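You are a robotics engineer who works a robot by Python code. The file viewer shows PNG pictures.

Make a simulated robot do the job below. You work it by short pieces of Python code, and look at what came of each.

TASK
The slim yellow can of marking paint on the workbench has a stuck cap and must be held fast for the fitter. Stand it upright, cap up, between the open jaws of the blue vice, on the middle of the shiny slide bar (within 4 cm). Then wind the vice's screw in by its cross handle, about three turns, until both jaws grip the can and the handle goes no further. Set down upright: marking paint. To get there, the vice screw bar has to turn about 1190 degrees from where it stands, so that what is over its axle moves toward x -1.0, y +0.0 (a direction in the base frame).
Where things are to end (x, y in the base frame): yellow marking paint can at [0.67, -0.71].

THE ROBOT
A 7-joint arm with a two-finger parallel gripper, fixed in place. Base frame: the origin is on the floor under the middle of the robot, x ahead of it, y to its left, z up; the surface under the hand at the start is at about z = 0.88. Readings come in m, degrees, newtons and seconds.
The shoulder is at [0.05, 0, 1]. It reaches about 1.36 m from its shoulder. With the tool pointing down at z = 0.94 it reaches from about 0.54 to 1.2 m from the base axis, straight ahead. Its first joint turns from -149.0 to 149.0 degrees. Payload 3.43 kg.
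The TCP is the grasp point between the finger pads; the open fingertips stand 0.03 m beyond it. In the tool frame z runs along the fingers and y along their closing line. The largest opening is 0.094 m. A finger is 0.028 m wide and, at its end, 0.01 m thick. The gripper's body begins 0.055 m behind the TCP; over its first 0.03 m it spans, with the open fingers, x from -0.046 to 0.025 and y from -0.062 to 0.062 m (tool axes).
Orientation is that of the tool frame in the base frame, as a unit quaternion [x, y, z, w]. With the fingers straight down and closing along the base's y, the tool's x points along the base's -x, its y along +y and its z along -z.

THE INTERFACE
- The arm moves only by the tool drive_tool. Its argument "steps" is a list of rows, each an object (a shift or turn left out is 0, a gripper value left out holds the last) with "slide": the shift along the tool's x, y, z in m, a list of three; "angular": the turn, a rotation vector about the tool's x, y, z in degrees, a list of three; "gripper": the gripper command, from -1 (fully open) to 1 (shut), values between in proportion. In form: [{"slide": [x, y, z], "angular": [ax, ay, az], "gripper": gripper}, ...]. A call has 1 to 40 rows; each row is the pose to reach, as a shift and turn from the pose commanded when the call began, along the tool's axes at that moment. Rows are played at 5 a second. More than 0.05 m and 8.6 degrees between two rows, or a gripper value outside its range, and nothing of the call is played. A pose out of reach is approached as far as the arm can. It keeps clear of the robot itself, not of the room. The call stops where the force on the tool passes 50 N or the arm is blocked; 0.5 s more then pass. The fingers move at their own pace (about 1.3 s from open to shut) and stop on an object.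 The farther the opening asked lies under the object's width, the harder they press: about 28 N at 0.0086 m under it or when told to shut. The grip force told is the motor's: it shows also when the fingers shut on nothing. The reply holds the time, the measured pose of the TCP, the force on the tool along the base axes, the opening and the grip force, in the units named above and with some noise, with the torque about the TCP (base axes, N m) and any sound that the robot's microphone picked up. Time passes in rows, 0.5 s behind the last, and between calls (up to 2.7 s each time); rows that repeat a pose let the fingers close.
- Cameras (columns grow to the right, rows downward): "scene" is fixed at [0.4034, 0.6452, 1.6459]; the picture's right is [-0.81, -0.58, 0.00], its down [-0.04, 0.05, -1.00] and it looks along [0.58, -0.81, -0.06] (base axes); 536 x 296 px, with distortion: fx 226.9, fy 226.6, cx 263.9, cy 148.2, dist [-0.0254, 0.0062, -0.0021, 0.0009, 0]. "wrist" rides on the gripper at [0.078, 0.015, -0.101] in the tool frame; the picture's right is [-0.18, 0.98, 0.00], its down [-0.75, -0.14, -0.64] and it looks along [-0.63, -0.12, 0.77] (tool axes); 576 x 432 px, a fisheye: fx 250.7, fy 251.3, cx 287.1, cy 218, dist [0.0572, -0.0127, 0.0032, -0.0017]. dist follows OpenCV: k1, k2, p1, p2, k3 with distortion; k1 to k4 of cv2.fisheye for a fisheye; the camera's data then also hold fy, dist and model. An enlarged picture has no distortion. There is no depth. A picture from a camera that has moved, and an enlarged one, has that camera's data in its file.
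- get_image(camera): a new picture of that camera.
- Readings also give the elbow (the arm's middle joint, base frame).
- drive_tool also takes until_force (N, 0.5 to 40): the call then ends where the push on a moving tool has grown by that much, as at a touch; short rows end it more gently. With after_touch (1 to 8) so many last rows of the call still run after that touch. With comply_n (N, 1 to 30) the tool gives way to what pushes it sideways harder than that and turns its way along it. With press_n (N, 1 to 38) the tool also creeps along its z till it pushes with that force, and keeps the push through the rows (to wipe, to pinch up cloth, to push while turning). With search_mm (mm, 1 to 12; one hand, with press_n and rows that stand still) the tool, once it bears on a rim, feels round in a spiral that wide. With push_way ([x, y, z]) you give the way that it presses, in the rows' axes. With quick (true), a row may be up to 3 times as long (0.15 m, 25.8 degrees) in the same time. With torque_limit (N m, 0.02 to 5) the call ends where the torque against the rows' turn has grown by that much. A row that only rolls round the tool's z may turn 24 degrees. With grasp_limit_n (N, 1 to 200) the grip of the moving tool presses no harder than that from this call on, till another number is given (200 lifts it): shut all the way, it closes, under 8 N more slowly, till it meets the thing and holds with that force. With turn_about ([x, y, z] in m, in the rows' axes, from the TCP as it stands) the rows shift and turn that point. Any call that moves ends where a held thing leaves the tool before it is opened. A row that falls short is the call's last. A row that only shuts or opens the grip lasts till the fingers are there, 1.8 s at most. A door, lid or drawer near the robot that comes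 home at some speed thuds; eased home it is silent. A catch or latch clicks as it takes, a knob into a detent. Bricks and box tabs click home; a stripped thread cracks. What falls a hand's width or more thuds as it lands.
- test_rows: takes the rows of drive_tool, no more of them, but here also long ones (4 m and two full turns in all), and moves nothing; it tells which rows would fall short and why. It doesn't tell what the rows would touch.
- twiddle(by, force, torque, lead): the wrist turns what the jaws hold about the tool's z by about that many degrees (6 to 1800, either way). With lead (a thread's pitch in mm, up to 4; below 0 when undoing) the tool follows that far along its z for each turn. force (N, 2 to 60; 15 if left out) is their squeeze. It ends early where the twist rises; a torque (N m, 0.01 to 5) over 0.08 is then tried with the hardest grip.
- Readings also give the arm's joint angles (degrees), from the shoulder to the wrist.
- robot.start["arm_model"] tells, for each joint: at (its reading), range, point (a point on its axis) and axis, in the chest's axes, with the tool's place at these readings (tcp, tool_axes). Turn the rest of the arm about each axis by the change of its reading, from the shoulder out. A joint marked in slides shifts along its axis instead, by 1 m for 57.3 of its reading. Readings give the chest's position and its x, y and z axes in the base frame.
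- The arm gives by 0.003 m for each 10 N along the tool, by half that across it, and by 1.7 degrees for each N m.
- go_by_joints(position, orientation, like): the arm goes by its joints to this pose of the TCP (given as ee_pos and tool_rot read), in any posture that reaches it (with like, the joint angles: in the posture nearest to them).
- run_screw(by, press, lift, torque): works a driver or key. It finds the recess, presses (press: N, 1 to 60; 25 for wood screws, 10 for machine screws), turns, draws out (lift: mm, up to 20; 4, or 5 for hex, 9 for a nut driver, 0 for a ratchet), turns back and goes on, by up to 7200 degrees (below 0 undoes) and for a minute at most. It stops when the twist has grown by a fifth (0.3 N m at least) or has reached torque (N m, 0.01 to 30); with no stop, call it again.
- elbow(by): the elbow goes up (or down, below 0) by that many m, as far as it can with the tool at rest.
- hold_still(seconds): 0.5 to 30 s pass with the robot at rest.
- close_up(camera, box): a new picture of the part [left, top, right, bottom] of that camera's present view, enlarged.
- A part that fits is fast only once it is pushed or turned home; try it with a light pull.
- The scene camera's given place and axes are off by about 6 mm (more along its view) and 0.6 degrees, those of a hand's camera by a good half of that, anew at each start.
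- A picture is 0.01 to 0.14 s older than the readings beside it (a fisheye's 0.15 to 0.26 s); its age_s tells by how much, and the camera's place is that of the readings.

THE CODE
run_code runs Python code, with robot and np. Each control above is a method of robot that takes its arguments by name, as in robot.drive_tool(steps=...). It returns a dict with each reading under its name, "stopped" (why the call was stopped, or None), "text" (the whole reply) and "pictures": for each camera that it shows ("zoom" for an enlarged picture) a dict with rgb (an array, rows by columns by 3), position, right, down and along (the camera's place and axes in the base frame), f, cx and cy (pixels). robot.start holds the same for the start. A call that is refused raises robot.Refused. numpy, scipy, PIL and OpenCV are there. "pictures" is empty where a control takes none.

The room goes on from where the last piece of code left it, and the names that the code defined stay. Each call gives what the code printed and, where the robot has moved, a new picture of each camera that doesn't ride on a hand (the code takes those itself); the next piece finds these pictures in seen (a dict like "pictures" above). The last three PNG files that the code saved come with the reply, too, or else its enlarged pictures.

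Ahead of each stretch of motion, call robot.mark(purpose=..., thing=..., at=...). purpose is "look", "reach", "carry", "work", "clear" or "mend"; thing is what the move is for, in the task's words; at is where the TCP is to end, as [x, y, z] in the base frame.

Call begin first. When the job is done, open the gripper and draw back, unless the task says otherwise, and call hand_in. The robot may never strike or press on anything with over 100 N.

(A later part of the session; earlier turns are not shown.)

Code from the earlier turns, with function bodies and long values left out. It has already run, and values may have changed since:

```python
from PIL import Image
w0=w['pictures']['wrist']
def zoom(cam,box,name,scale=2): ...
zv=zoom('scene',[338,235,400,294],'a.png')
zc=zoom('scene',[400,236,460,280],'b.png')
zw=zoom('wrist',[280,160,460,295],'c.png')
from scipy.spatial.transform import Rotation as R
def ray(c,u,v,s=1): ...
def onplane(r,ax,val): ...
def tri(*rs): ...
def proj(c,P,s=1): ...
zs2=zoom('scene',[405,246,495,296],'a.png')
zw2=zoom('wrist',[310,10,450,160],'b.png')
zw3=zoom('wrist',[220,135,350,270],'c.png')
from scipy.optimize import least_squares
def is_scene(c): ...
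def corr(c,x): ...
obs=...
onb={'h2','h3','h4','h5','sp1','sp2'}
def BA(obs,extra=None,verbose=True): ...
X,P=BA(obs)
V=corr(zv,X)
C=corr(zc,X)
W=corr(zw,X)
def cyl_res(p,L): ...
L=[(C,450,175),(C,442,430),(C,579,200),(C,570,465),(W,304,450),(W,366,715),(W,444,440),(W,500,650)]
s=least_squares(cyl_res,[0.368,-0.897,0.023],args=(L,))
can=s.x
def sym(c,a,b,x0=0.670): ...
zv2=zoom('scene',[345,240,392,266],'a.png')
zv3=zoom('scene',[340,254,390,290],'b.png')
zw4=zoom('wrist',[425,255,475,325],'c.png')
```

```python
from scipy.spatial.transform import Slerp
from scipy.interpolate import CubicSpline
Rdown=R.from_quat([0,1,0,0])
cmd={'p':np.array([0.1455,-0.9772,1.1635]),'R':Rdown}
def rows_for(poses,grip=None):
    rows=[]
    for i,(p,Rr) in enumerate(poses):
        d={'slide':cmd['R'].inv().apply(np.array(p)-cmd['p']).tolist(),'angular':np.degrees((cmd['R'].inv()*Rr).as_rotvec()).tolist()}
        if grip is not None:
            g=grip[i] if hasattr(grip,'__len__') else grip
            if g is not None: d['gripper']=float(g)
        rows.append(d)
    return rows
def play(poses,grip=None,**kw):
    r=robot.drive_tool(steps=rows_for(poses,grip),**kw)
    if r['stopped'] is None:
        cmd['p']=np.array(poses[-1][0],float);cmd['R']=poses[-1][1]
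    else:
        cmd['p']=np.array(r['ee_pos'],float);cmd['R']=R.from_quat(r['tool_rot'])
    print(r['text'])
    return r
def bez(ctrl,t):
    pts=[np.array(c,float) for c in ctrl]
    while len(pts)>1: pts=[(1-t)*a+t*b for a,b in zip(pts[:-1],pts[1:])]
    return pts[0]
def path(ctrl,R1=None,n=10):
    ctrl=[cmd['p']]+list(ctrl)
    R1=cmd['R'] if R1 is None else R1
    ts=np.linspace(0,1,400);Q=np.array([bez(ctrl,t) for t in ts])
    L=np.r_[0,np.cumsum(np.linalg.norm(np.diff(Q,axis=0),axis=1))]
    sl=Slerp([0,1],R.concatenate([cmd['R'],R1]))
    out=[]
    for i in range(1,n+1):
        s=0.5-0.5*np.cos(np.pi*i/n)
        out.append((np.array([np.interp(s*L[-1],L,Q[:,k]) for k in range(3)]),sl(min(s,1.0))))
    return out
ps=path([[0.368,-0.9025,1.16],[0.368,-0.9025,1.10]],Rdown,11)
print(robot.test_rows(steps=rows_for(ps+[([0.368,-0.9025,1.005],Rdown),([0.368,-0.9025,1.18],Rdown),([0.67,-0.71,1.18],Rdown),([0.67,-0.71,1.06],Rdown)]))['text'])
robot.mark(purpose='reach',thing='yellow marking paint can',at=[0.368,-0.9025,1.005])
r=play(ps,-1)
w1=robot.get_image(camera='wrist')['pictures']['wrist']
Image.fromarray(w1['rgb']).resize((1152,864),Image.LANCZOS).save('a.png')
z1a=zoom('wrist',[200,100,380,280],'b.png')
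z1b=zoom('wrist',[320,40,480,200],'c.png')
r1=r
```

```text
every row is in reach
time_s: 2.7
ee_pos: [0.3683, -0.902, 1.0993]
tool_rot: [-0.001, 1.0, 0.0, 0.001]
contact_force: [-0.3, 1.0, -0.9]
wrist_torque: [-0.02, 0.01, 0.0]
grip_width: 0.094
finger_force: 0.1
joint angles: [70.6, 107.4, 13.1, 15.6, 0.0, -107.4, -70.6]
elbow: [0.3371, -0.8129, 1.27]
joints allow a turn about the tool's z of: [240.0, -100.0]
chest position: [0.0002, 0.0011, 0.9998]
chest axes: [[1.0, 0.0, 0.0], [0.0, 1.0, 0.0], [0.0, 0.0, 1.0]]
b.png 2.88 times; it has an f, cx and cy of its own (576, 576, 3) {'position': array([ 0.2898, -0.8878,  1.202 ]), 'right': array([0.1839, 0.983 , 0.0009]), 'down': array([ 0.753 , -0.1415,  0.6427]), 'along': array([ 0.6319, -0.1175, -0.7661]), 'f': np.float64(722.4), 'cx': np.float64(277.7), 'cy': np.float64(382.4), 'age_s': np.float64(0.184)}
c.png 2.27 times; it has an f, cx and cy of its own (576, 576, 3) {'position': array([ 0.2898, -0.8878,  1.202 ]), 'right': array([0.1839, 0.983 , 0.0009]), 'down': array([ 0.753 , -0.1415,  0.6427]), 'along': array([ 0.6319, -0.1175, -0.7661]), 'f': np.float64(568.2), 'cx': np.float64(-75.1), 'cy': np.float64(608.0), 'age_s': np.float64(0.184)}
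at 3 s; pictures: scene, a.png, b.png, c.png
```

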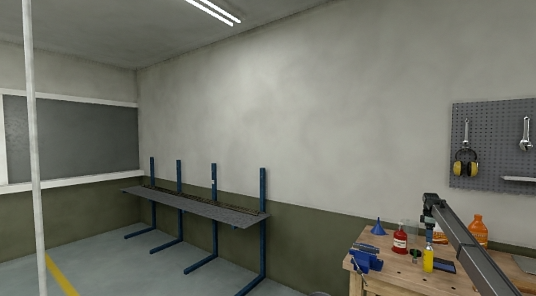

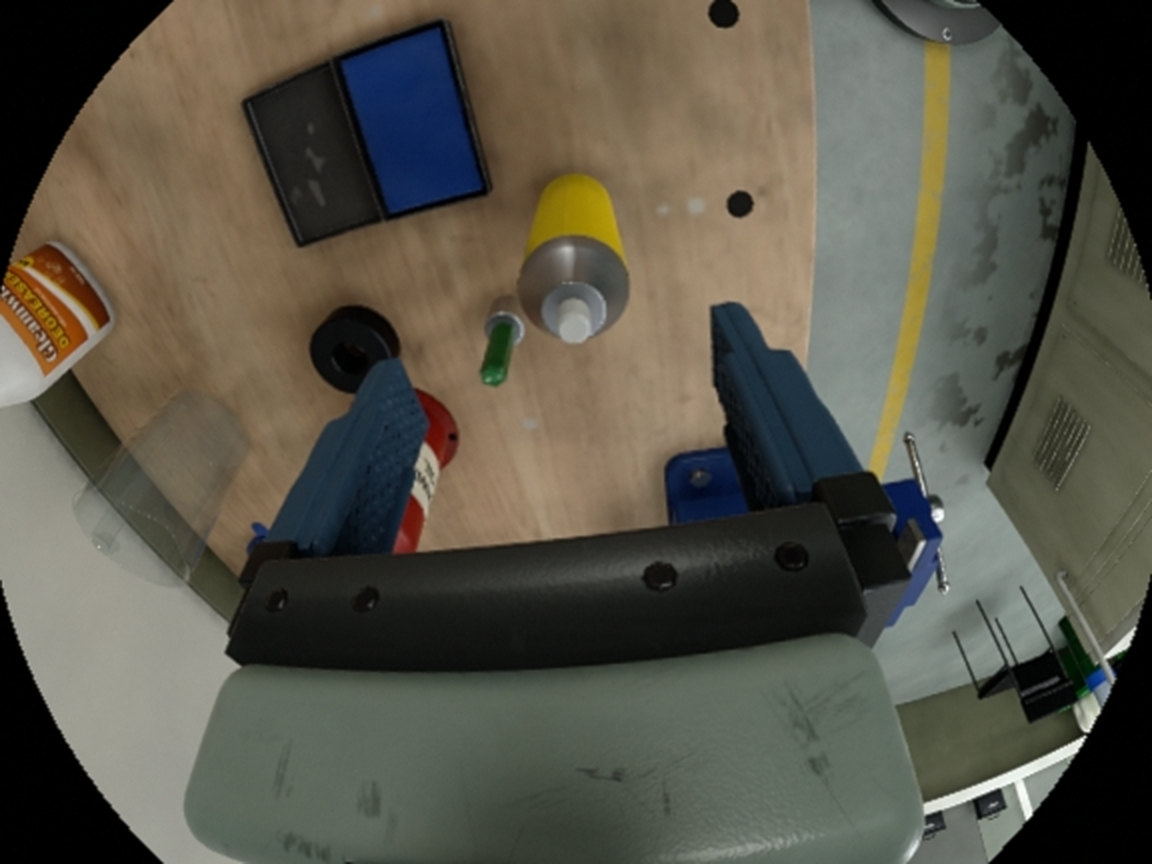

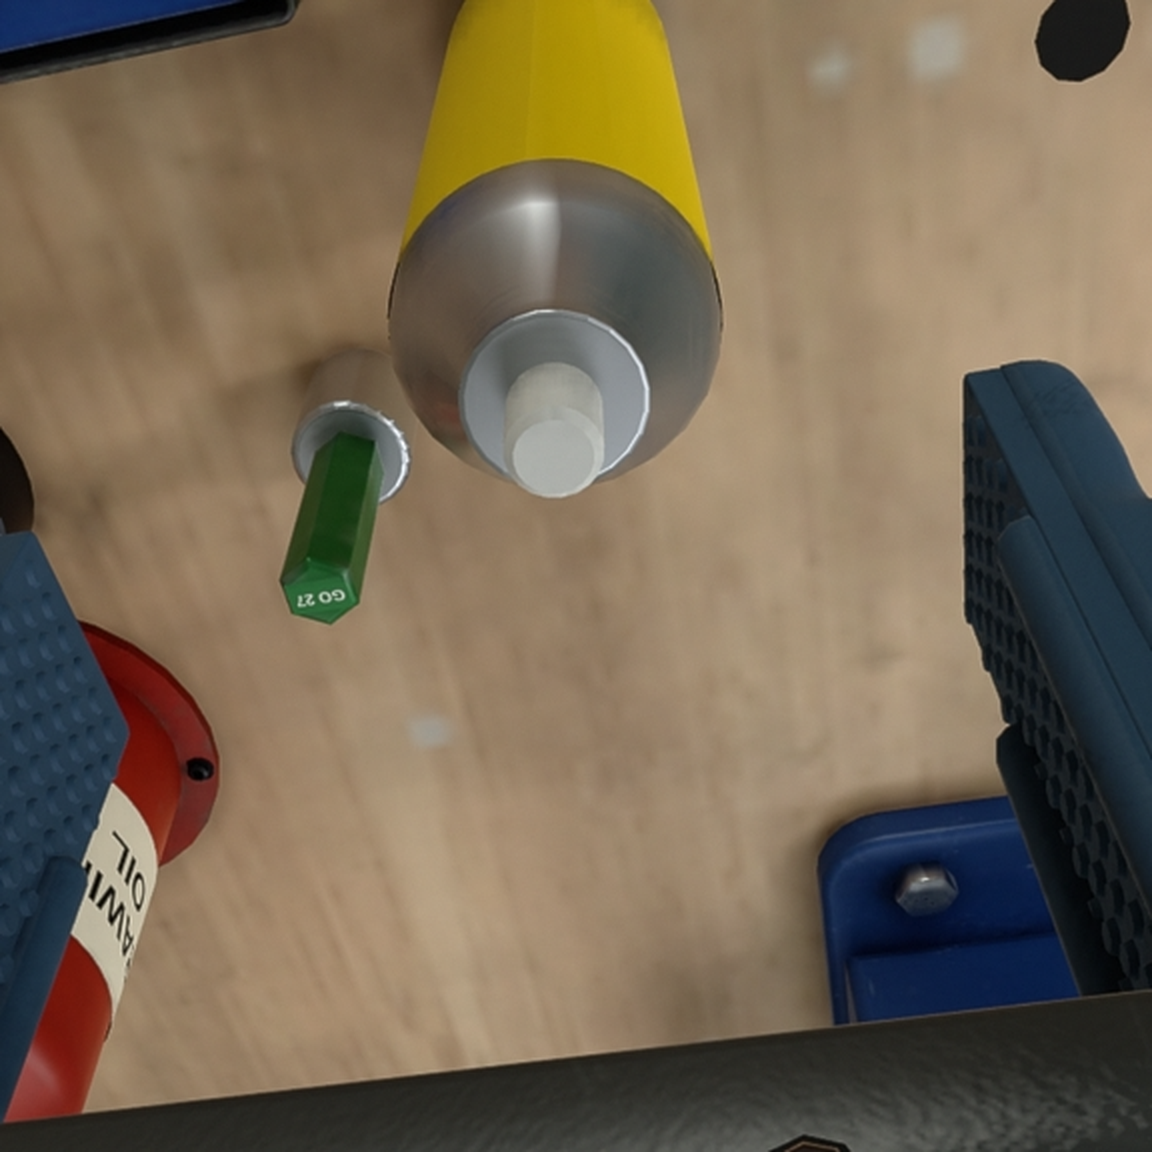

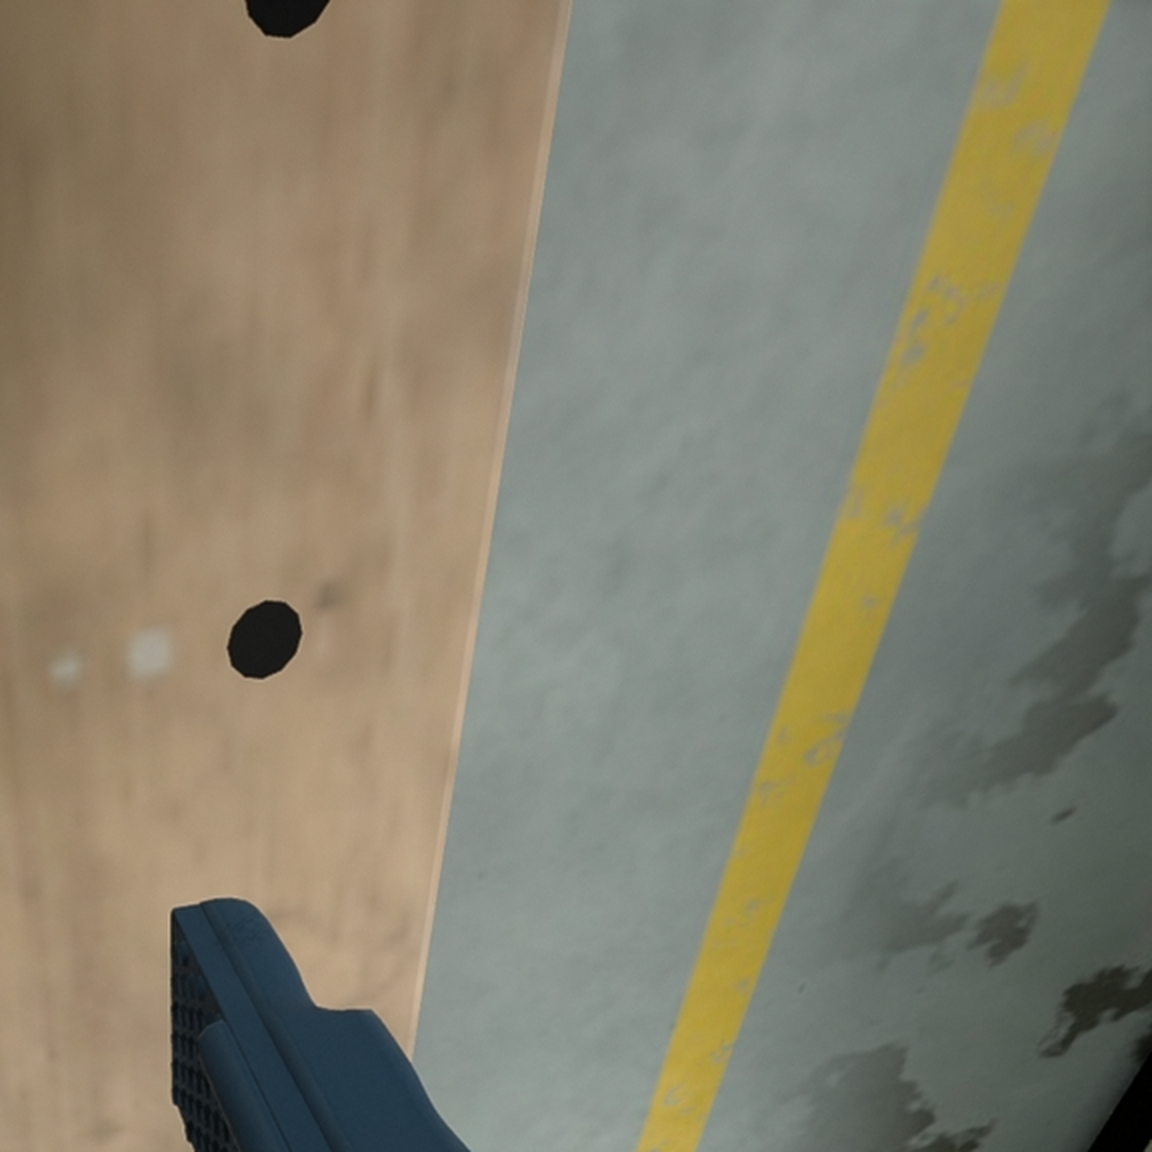

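```python
obs['green'].append((z1a,322,591))
obs['bolt'].append((z1a,200,769))
obs['h4'].append((z1b,265,639.5))
obs['h3'].append((w1,724,13))
obs['ring'].append((w1,352,355))
obs['cap']=[(zc,517,93),(z1a,553,457)]
obs['vbolt']=[(zv2,794,452),(z1a,926,893)]
obs['sp3']=[(zs2,251,360),(z1b,150,652),(z1a,937,50)]
obs['sp4']=[(zv3,1018,62),(z1a,430,731),(zw3,213,1137)]
obs['ball']=[(zv3,336,54),(zw4,683,884),(w1,943,586)]
obs['ball2']=[(zv3,563,506),(w1,909,439)]
X,P=BA(obs)
W1=corr(z1a,X);C=corr(zc,X);W=corr(zw,X)
L=[(C,450,175),(C,442,430),(C,579,200),(C,570,465),(W,304,450),(W,366,715),(W1,402,250),(W1,712,250),(W1,450,40),(W1,668,40)]
s=least_squares(cyl_res,[0.368,-0.9025,0.023],args=(L,));print('can',s.x,s.fun)
# fingertips
Rt=R.from_quat(r1['tool_rot']);pt=np.array(r1['ee_pos'])
for uv in [(964,376),(33,533),(130,735),(966,620)]:
    print(onplane(ray(W1,*uv,2),2,pt[2]-0.03)-pt)
z1c=zoom('wrist',[425,205,495,320],'c.png')
```

```text
cost 19344.809909837648 scene [ 0.041  -0.0567 -0.1742] [-0.4274 -5.9042  0.5869] wrist [-0.0219  0.0383  0.0134] [ 3.9518 -0.2541 -2.9279] zb 0.8252602855209032
green [ 0.4771 -0.9936  0.9194] [0.0031 0.0032 0.0028] [[13.5, -17.2], [-44.5, 9.7], [46.9, -10.2]]
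ball [ 0.7543 -0.5934  0.9293] [0.003  0.0033 0.003 ] [[4.9, 15.9], [-1.9, 11.8], [-3.0, -13.5]]
h3 [ 0.2755 -0.8077  0.8263] [0.003  0.0032 0.0025] [[-4.4, 7.3], [-5.0, -10.2], [-5.8, -12.0], [13.1, 24.9]]
h2 [ 0.1457 -0.8069  0.8254] [0.0031 0.0034 0.0025] [[-4.5, -1.1]]
h4 [ 0.4055 -0.8077  0.8247] [0.003  0.0032 0.0025] [[2.1, -2.2], [14.0, 12.8]]
h5 [ 0.5367 -0.8061  0.8244] [0.0031 0.0032 0.0026] [[9.8, -12.4], [7.4, -9.8]]
sp1 [ 0.2476 -0.9452  0.8254] [0.0031 0.0033 0.0025] [[4.5, 6.2], [-0.2, 2.2], [-1.1, 2.6]]
sp2 [ 0.2445 -1.0279  0.8251] [0.0032 0.0034 0.0026] [[12.8, 2.3], [0.6, 7.2]]
ring [ 0.4912 -1.1234  0.8379] [0.0034 0.0036 0.0031] [[10.7, 3.7], [-9.4, 5.2], [35.1, 6.3]]
bolt [ 0.5959 -1.0788  0.8156] [0.0034 0.0036 0.0032] [[17.3, -1.9], [-40.0, 12.1], [46.8, -4.6]]
padc [ 0.2651 -0.9782  0.8436] [0.0032 0.0033 0.0028] [[4.7, 3.1], [-0.2, 3.6]]
lidc [ 0.2772 -1.1453  0.8243] [0.0033 0.0036 0.0031] [[11.8, 9.7], [-0.7, 9.6]]
stamp [ 0.1621 -0.8585  0.9038] [0.003  0.0032 0.0026] [[-5.0, -1.2], [-0.1, -4.0]]
cap [ 0.4127 -0.9373  1.0067] [0.003  0.003  0.0027] [[-19.1, -13.1], [-0.3, -9.3]]
vbolt [ 0.6629 -0.8509  0.8347] [0.0031 0.0032 0.0029] [[-2.2, -3.1], [0.4, -5.2]]
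sp3 [ 0.4023 -0.8459  0.8193] [0.0031 0.0032 0.0028] [[12.9, 4.0], [0.5, 4.8], [0.5, 3.7]]
sp4 [ 0.6586 -1.1571  0.7158] [0.0036 0.0041 0.0036] [[-70.4, 3.2], [-270.7, 32.3], [219.5, -74.3]]
ball2 [ 0.6692 -0.5907  0.7916] [0.0031 0.0037 0.0032] [[-1.0, -1.1], [0.3, -5.8]]
can [ 0.3591 -0.8897  0.0423] [ 0.0242  0.024  -0.0249 -0.0252  0.0193  0.0188 -0.0002 -0.0191  0.0012
 -0.0182]
[ 0.0154  0.0147 -0.03  ]
[ 0.0201 -0.0895 -0.03  ]
[ 0.0487 -0.0874 -0.03  ]
[ 0.0451  0.0154 -0.03  ]
c.png 3.79 times; it has an f, cx and cy of its own (576, 576, 3) {'position': array([ 0.2898, -0.8878,  1.202 ]), 'right': array([0.1839, 0.983 , 0.0009]), 'down': array([ 0.753 , -0.1415,  0.6427]), 'along': array([ 0.6319, -0.1175, -0.7661]), 'f': np.float64(949.0), 'cx': np.float64(-523.2), 'cy': np.float64(61.5), 'age_s': np.float64(0.184)}
at 3 s; pictures: c.png
```

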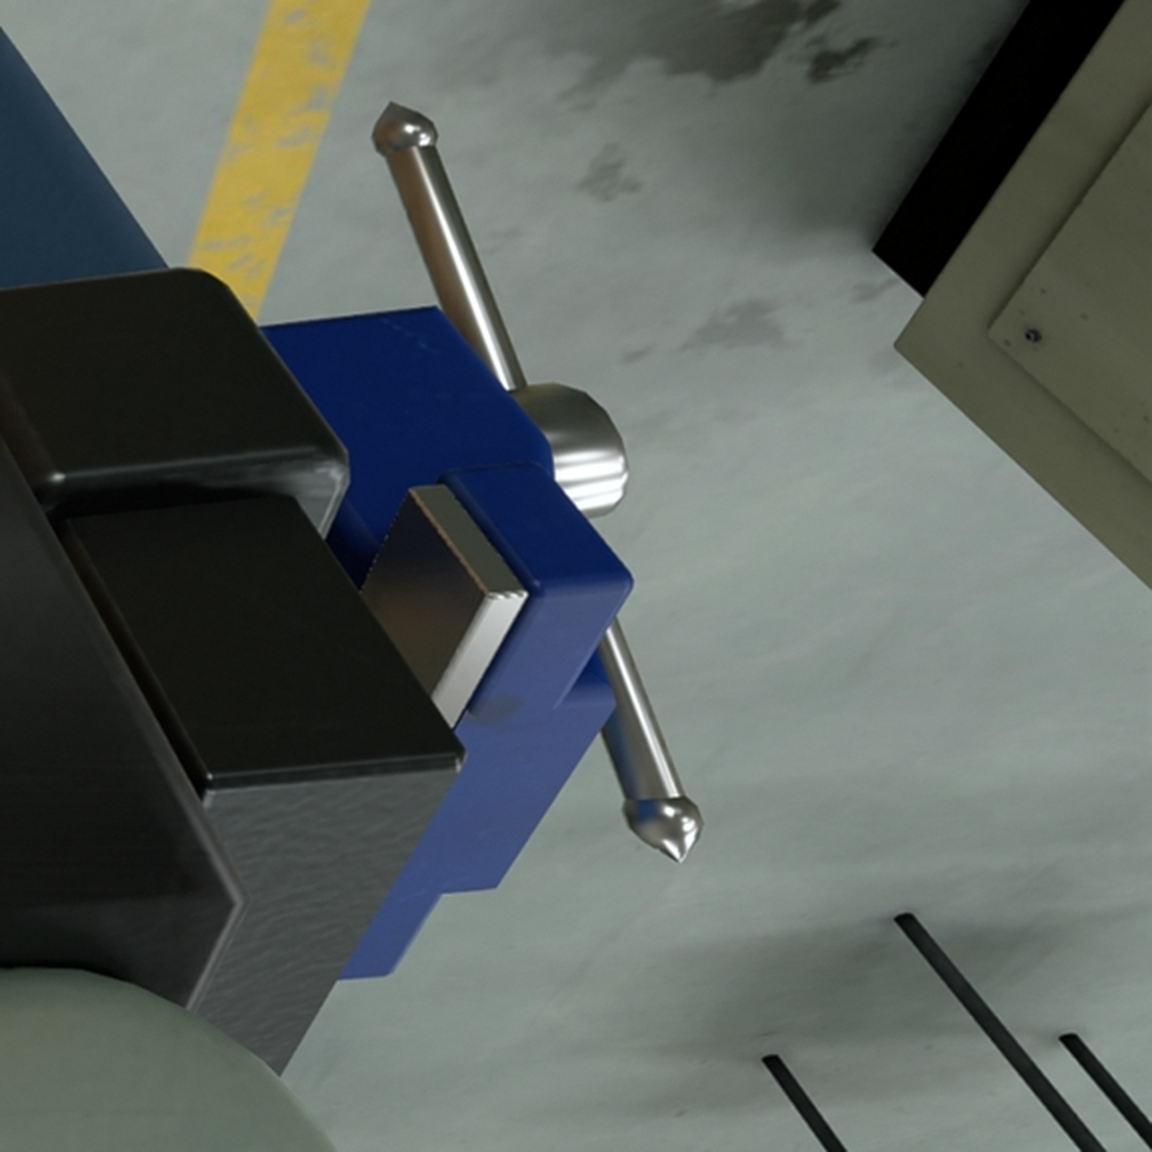

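```python
obs['sp4']=[(zv3,1018,62),(z1a,430,731)]
obs['ball']=[(zv3,336,54),(zw4,683,884),(z1c,663,822)]
obs['ball2']=[(zv3,563,506),(z1c,405,134)]
obs['mj']=[(zv2,719,339),(z1c,487,596)]
onb|={'sp3','sp4'}
X,P=BA(obs)
W1=corr(z1a,X);C=corr(zc,X);W=corr(zw,X)
L=[(C,450,175),(C,442,430),(C,579,200),(C,570,465),(W,304,450),(W,366,715),(W1,402,250),(W1,712,250),(W1,450,40),(W1,668,40)]
s=least_squares(cyl_res,[0.368,-0.9025,0.023],args=(L,));print('can',s.x,s.fun)
for uv in [(964,376),(33,533),(130,735),(966,620)]:
    print(onplane(ray(W1,*uv,2),2,pt[2]-0.03)-pt)
```

```text
cost 14.177457009072638 scene [-0.0042 -0.0098  0.0021] [0.7384 0.1295 0.414 ] wrist [-0.0003 -0.0023  0.0008] [-0.5733 -0.0994 -0.1334] zb 0.8794883490623694
green [ 0.4347 -0.9618  0.9639] [0.003  0.0029 0.0025] [[0.6, 0.9], [-0.9, 1.1], [0.7, -0.4]]
ball [ 0.7129 -0.607   0.9941] [0.0029 0.0029 0.0024] [[-0.6, -1.7], [1.3, 0.8], [-1.2, -2.1]]
h3 [ 0.2637 -0.7973  0.8794] [0.0029 0.003  0.0024] [[-0.3, -0.9], [-0.7, 0.6], [-0.7, 0.8], [1.3, -1.0]]
h2 [ 0.1433 -0.7973  0.8795] [0.003  0.0032 0.0024] [[0.7, -0.5]]
h4 [ 0.3842 -0.7974  0.8795] [0.0029 0.003  0.0024] [[-0.2, 0.0], [-0.2, -0.8]]
h5 [ 0.5048 -0.7976  0.8796] [0.003  0.003  0.0024] [[-0.3, 1.1], [-0.2, 0.3]]
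sp1 [ 0.2279 -0.9204  0.8794] [0.003  0.0031 0.0024] [[0.5, -1.1], [0.6, -0.5], [-0.7, 1.1]]
sp2 [ 0.2209 -0.9922  0.8794] [0.0031 0.0031 0.0024] [[-0.3, -1.7], [0.3, -0.5]]
ring [ 0.4346 -1.0816  0.9029] [0.0033 0.0031 0.0027] [[0.8, 1.3], [0.3, -0.0], [-1.2, 2.8]]
bolt [ 0.5352 -1.0379  0.8858] [0.0033 0.0031 0.0027] [[0.2, -0.4], [-1.4, 1.1], [1.5, -1.2]]
padc [ 0.2408 -0.9499  0.8954] [0.0031 0.003  0.0026] [[-0.1, -0.0], [0.0, -0.0]]
lidc [ 0.2401 -1.0908  0.8895] [0.0032 0.0032 0.0028] [[-1.0, -1.1], [0.1, -0.9]]
stamp [ 0.1527 -0.8424  0.9409] [0.003  0.003  0.0025] [[1.8, 0.6], [-0.1, 1.4]]
cap [ 0.3701 -0.9037  1.0471] [0.0029 0.0029 0.0025] [[0.7, 0.6], [-0.0, 0.3]]
vbolt [ 0.6075 -0.8376  0.9026] [0.0031 0.003  0.0025] [[0.8, 1.4], [-0.3, 2.0]]
sp3 [ 0.3823 -0.8266  0.8795] [0.003  0.003  0.0024] [[-0.6, -0.2], [0.0, 1.0], [-0.0, -1.1]]
sp4 [ 0.5384 -0.9719  0.8796] [0.0032 0.0031 0.0024] [[-1.1, 0.9], [-0.5, -0.8]]
ball2 [ 0.638  -0.6064  0.8615] [0.0029 0.003  0.0025] [[-1.0, -1.2], [0.1, -1.4]]
mj [ 0.6037 -0.6809  1.0058] [0.0029 0.0028 0.0023] [[0.1, 0.3], [-0.0, 0.3]]
can [ 0.3704 -0.9029  0.0226] [ 0.0003  0.0005  0.0003  0.0001 -0.0008 -0.0004  0.0006 -0.0003  0.0002
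 -0.0003]
[-0.0115  0.0413 -0.03  ]
[-0.0114 -0.0546 -0.03  ]
[ 0.0164 -0.0547 -0.03  ]
[ 0.0176  0.0414 -0.03  ]
at 3 s; pictures: none, as the robot has not moved
```

```python
tips=[((964,376),(1,1)),((33,533),(1,-1)),((130,735),(-1,-1)),((966,615),(-1,1))]
def vkey(c): return tuple(np.round(np.array(c['position'])/0.02).astype(int))
views=[]
def vidx(c):
    for i,p in enumerate(views):
        if np.linalg.norm(p-np.array(c['position']))<0.004: return i
    views.append(np.array(c['position'])); return len(views)-1
NV=8
def corr(c,x):
    if is_scene(c): p=x[:6]
    else:
        i=vidx(c); p=x[6:12]+x[16+6*i:22+6*i]
    M=np.stack([c['right'],c['down'],c['along']],1)
    U,_,Vt=np.linalg.svd(M); M=U@Vt
    M2=M@R.from_rotvec(p[3:]).as_matrix()
    d={k:v for k,v in c.items()}
    d['position']=np.array(c['position'])+M@p[:3]
    d['right'],d['down'],d['along']=M2.T
    return d
# the wrist camera in tool axes
ctool={k:v for k,v in z1a.items()}
ctool['position']=Rt.inv().apply(z1a['position']-pt)
for k in ('right','down','along'): ctool[k]=Rt.inv().apply(z1a[k])
R0=R.from_quat(robot.start['tool_rot'])
print(ctool['position'],ctool['along'],R0.inv().apply(w0['position']-np.array(robot.start['ee_pos'])),R0.inv().apply(w0['along']))
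ctool['position']=np.array([0.0783,0.015,-0.1013])
def corr_tool(c,x):
    p=x[6:12];M=np.stack([c['right'],c['down'],c['along']],1);U,_,Vt=np.linalg.svd(M); M=U@Vt
    d=dict(c);d['position']=c['position']+M@p[:3];d['right'],d['down'],d['along']=(M@R.from_rotvec(p[3:]).as_matrix()).T
    return d
def BA(obs,extra=None,verbose=True):
    names=list(obs);P0=[];o=16+6*NV
    for n in names:
        rs=[ray(c,u,v,2) for c,u,v in obs[n]]
        P0.append(onplane(rs[0],2,0.88) if n in onb else tri(*rs)[0])
    def res(x):
        out=list(x[0:3]/0.007)+list(x[3:6]/np.radians(0.6))+list(x[6:9]/0.0035)+list(x[9:12]/np.radians(0.35))+[(x[12]-0.88)/0.004]
        out+=list(x[13:16]/[0.002,0.0005,0.001])
        for i in range(NV): out+=list(x[16+6*i:19+6*i]/0.0005)+list(x[19+6*i:22+6*i]/np.radians(0.08))
        ct=corr_tool(ctool,x)
        for uv,(a,b) in tips: out+=list((proj(ct,[a*(0.014+x[13]),b*(0.047+x[14]),0.03+x[15]],2)[0]-uv)/4.0)
        P={n:x[o+3*i:o+3+3*i] for i,n in enumerate(names)}
        cache={}
        for n in names:
            for c,u,v in obs[n]:
                if id(c) not in cache: cache[id(c)]=corr(c,x)
                out+=list((proj(cache[id(c)],P[n],2)[0]-[u,v])/1.5)
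            if n in onb: out.append((P[n][2]-x[12])/0.0003)
        hs=[P[k] for k in ('h2','h3','h4','h5')]
        for i in range(2): out+=list((hs[i]-2*hs[i+1]+hs[i+2])[:2]/0.0005)
        if extra: out+=extra(P,x)
        return np.array(out)
    s=least_squares(res,np.r_[np.zeros(12),0.88,np.zeros(3+6*NV),np.ravel(P0)],x_scale=0.003)
    x=s.x; P={n:x[o+3*i:o+3+3*i] for i,n in enumerate(names)}
    sd=np.sqrt(np.diag(np.linalg.inv(s.jac.T@s.jac)))
    if verbose:
        print('cost',s.cost,'scene',x[:3],np.degrees(x[3:6]),'wrist',x[6:9],np.degrees(x[9:12]),'zb',x[12],'tips',x[13:16])
        for i,n in enumerate(names): print(n,P[n],sd[o+3*i:o+3+3*i],[np.round(proj(corr(c,x),P[n],2)[0]-[u,v],1).tolist() for c,u,v in obs[n]])
    return x,P
X,P=BA(obs)
W1=corr(z1a,X);C=corr(zc,X);W=corr(zw,X)
L=[(C,450,175),(C,442,430),(C,579,200),(C,570,465),(W,304,450),(W,366,715),(W1,402,250),(W1,712,250),(W1,450,40),(W1,668,40)]
s=least_squares(cyl_res,[0.368,-0.9025,0.023],args=(L,));print('can',s.x,s.fun)
```

```text
[ 0.0783  0.0144 -0.1029] [-0.6301 -0.1188  0.7674] [ 0.0784  0.0156 -0.1012] [-0.6284 -0.1194  0.7687]
cost 16.170608125772283 scene [-0.0016 -0.0058  0.0014] [0.6026 0.0307 0.2159] wrist [ 0.0053 -0.0035  0.0004] [-0.2317 -0.1801 -0.2603] zb 0.8788833905544928 tips [-0.0003  0.     -0.0002]
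green [ 0.4324 -0.9562  0.9627] [0.0012 0.0009 0.0017] [[-0.0, 0.6], [-0.3, 0.9], [0.2, -0.6]]
ball [ 0.7087 -0.6028  0.9912] [0.0019 0.0018 0.0019] [[-0.4, -1.3], [0.8, -0.4], [-0.6, -0.5]]
h3 [ 0.2612 -0.7923  0.8789] [0.0011 0.001  0.0018] [[-0.6, 0.1], [-0.3, 0.2], [-0.3, 0.3], [0.8, -0.4]]
h2 [ 0.1414 -0.7924  0.8789] [0.0011 0.0011 0.0018] [[0.1, -0.3]]
h4 [ 0.3812 -0.7922  0.8789] [0.0012 0.001  0.0018] [[-0.3, 0.0], [-0.1, -0.7]]
h5 [ 0.5012 -0.7922  0.8789] [0.0014 0.0013 0.0018] [[-0.1, 0.3], [-0.1, -0.3]]
sp1 [ 0.2259 -0.9152  0.8789] [0.001  0.0009 0.0018] [[0.1, -0.2], [0.5, -0.6], [-0.8, 1.1]]
sp2 [ 0.219  -0.9869  0.8789] [0.0011 0.0009 0.0018] [[-0.7, -0.9], [0.1, -0.5]]
ring [ 0.4321 -1.0759  0.9019] [0.0014 0.0013 0.0019] [[0.7, 0.9], [0.3, -0.3], [-1.1, 2.9]]
bolt [ 0.5321 -1.0321  0.8843] [0.0016 0.0014 0.0019] [[0.1, -0.6], [-1.1, 0.6], [1.2, -0.8]]
padc [ 0.2387 -0.9447  0.8952] [0.0011 0.0009 0.0019] [[-0.0, -0.0], [0.0, -0.0]]
lidc [ 0.2383 -1.0854  0.8891] [0.0012 0.0012 0.0021] [[-1.0, -1.1], [0.1, -0.9]]
stamp [ 0.1509 -0.8375  0.941 ] [0.001  0.0009 0.0018] [[2.0, 0.6], [-0.1, 1.5]]
cap [ 0.3684 -0.898   1.0462] [0.0011 0.0006 0.0017] [[-0.4, -0.3], [0.0, -0.2]]
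vbolt [ 0.6037 -0.8323  0.9008] [0.0016 0.0013 0.0018] [[0.9, 1.6], [-0.3, 2.4]]
sp3 [ 0.3793 -0.8213  0.8789] [0.0012 0.0009 0.0018] [[-0.5, -0.1], [0.0, 1.0], [-0.0, -1.1]]
sp4 [ 0.5347 -0.9658  0.8789] [0.0015 0.0014 0.0018] [[-0.0, -0.2], [0.0, -0.1]]
ball2 [ 0.6335 -0.6022  0.8594] [0.0018 0.0018 0.002 ] [[-0.5, -0.7], [0.1, -0.8]]
mj [ 0.6001 -0.6763  1.0035] [0.0016 0.0014 0.0017] [[0.2, 0.5], [-0.1, 0.4]]
can [ 0.368  -0.8975  0.0225] [ 0.0004  0.0002  0.      0.0003 -0.0006 -0.0003  0.0002 -0.0002  0.0003
 -0.0003]
at 3 s; pictures: none, as the robot has not moved
```

```python
robot.mark(purpose='reach',thing='yellow marking paint can',at=[0.368,-0.898,1.004])
ps=path([[0.368,-0.898,1.07],[0.368,-0.898,1.004]],Rdown,7)
g=[-1,-1,-0.9,-0.75,-0.6,-0.45,-0.3]
ps=ps+[ps[-1]]; g=g+[1]
r=play(ps,g)
rg=r
w2=robot.get_image(camera='wrist')['pictures']['wrist']
Image.fromarray(w2['rgb']).resize((1152,864),Image.LANCZOS).save('a.png')
zz=zoom('scene',[395,215,465,280],'b.png')
```

```text
time_s: 5.5
ee_pos: [0.368, -0.8978, 1.0059]
tool_rot: [-0.001, 1.0, 0.001, 0.001]
contact_force: [0.8, -0.1, 0.6]
wrist_torque: [0.0, 0.0, -0.02]
grip_width: 0.0447
finger_force: 28.3
joint angles: [70.5, 102.1, 12.4, 14.8, 0.0, -102.2, -70.5]
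elbow: [0.3348, -0.8075, 1.1825]
joints allow a turn about the tool's z of: [240.0, -100.0]
chest position: [0.0002, 0.0011, 0.9998]
chest axes: [[1.0, 0.0, 0.0], [0.0, 1.0, 0.0], [0.0, 0.0, 1.0]]
b.png 4.33 times; it has an f, cx and cy of its own (294, 536, 3) {'position': array([0.4034, 0.6452, 1.6459]), 'right': array([-0.8124, -0.583 ,  0.    ]), 'down': array([-0.0365,  0.0509, -0.998 ]), 'along': array([ 0.5819, -0.8109, -0.0626]), 'f': np.float64(981.9), 'cx': np.float64(-462.8), 'cy': np.float64(-293.2), 'age_s': np.float64(0.045)}
at 6 s; pictures: scene, a.png, b.png
```

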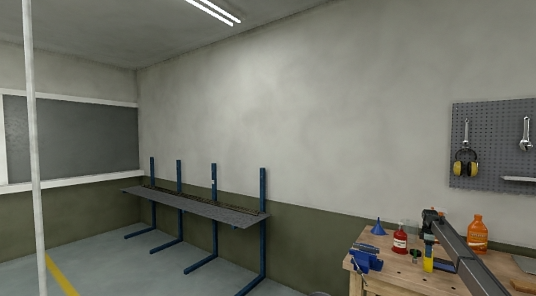

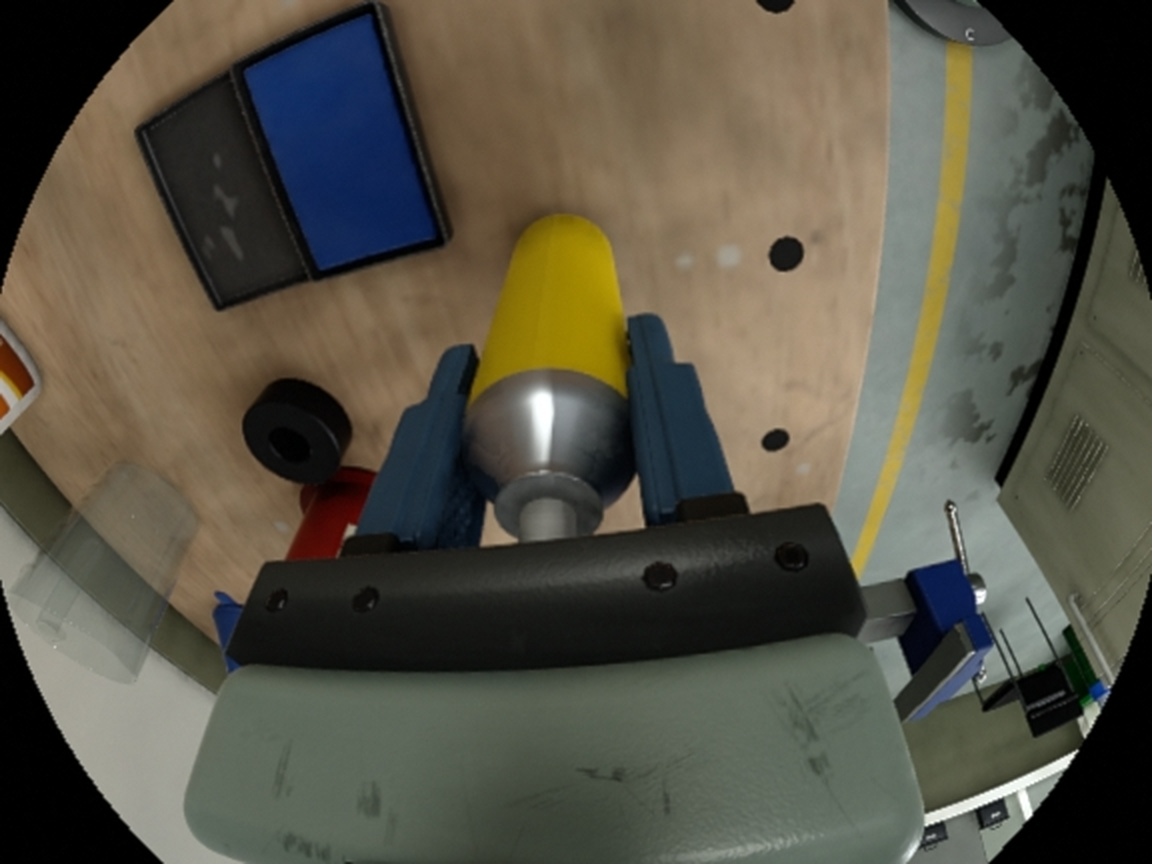

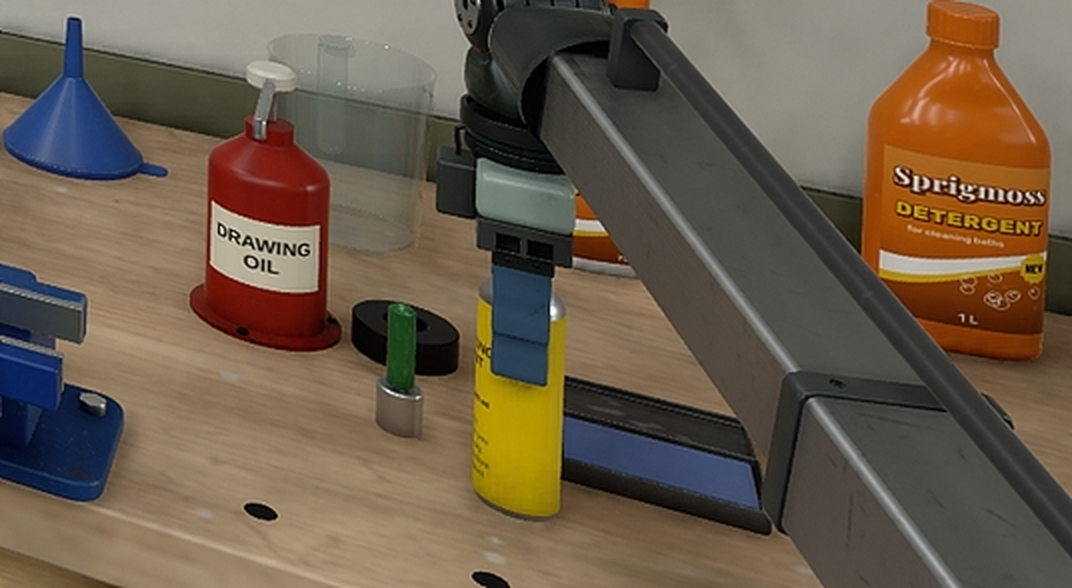

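```python
z2a=zoom('wrist',[420,245,505,365],'c.png')
ps=path([[0.368,-0.898,1.17],[0.45,-0.85,1.19],[0.6705,-0.713,1.155]],Rdown,16)
for p,_ in ps: print(p)
robot.mark(purpose='carry',thing='yellow marking paint can',at=[0.67,-0.715,1.07])
r=play(ps)
w3=robot.get_image(camera='wrist')['pictures']['wrist']
z3a=zoom('wrist',[185,40,405,260],'a.png')
zs3=zoom('scene',[335,195,415,285],'b.png')
r3=r
```

```text
c.png 3.04 times; it has an f, cx and cy of its own (576, 576, 3) {'position': array([ 0.2899, -0.8834,  1.1047]), 'right': array([0.1841, 0.9829, 0.002 ]), 'down': array([ 0.7537, -0.1425,  0.6416]), 'along': array([ 0.6308, -0.1167, -0.767 ]), 'f': np.float64(762.4), 'cx': np.float64(-426.6), 'cy': np.float64(-89.4), 'age_s': np.float64(0.167)}
[ 0.368  -0.898   1.0084]
[ 0.3683 -0.8978  1.0215]
[ 0.3698 -0.897   1.0427]
[ 0.3741 -0.8944  1.0709]
[ 0.3847 -0.8881  1.1035]
[ 0.4059 -0.8754  1.1343]
[ 0.438  -0.856   1.1555]
[ 0.4752 -0.8334  1.1659]
[ 0.5134 -0.81    1.1694]
[ 0.5502 -0.7874  1.1689]
[ 0.584  -0.7666  1.1664]
[ 0.6136 -0.7483  1.1631]
[ 0.6378 -0.7333  1.1599]
[ 0.6557 -0.7222  1.1573]
[ 0.6668 -0.7153  1.1556]
[ 0.6705 -0.713   1.155 ]
time_s: 9.0
ee_pos: [0.6706, -0.7136, 1.1553]
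tool_rot: [-0.001, 1.0, 0.001, 0.001]
contact_force: [1.2, -0.7, -2.6]
wrist_torque: [0.01, -0.02, 0.01]
grip_width: 0.0447
finger_force: 28.5
joint angles: [49.0, 110.6, 13.6, 15.7, 0.0, -110.6, -48.9]
elbow: [0.6088, -0.6419, 1.3231]
joints allow a turn about the tool's z of: [220.0, -120.0]
chest position: [0.0003, 0.0011, 0.9998]
chest axes: [[1.0, 0.0, -0.0001], [0.0, 1.0, 0.0], [0.0001, 0.0, 1.0]]
a.png 2.09 times; it has an f, cx and cy of its own (576, 576, 3) {'position': array([ 0.5925, -0.6999,  1.2572]), 'right': array([0.1845, 0.9828, 0.0002]), 'down': array([ 0.7535, -0.1415,  0.6421]), 'along': array([ 0.631 , -0.1183, -0.7666]), 'f': np.float64(523.0), 'cx': np.float64(264.1), 'cy': np.float64(475.6), 'age_s': np.float64(0.174)}
b.png 3.16 times; it has an f, cx and cy of its own (294, 536, 3) {'position': array([0.4034, 0.6452, 1.6459]), 'right': array([-0.8124, -0.583 ,  0.    ]), 'down': array([-0.0365,  0.0509, -0.998 ]), 'along': array([ 0.5819, -0.8109, -0.0626]), 'f': np.float64(717.3), 'cx': np.float64(-88.0), 'cy': np.float64(-149.0), 'age_s': np.float64(0.019)}
at 9 s; pictures: scene, c.png, a.png, b.png
```

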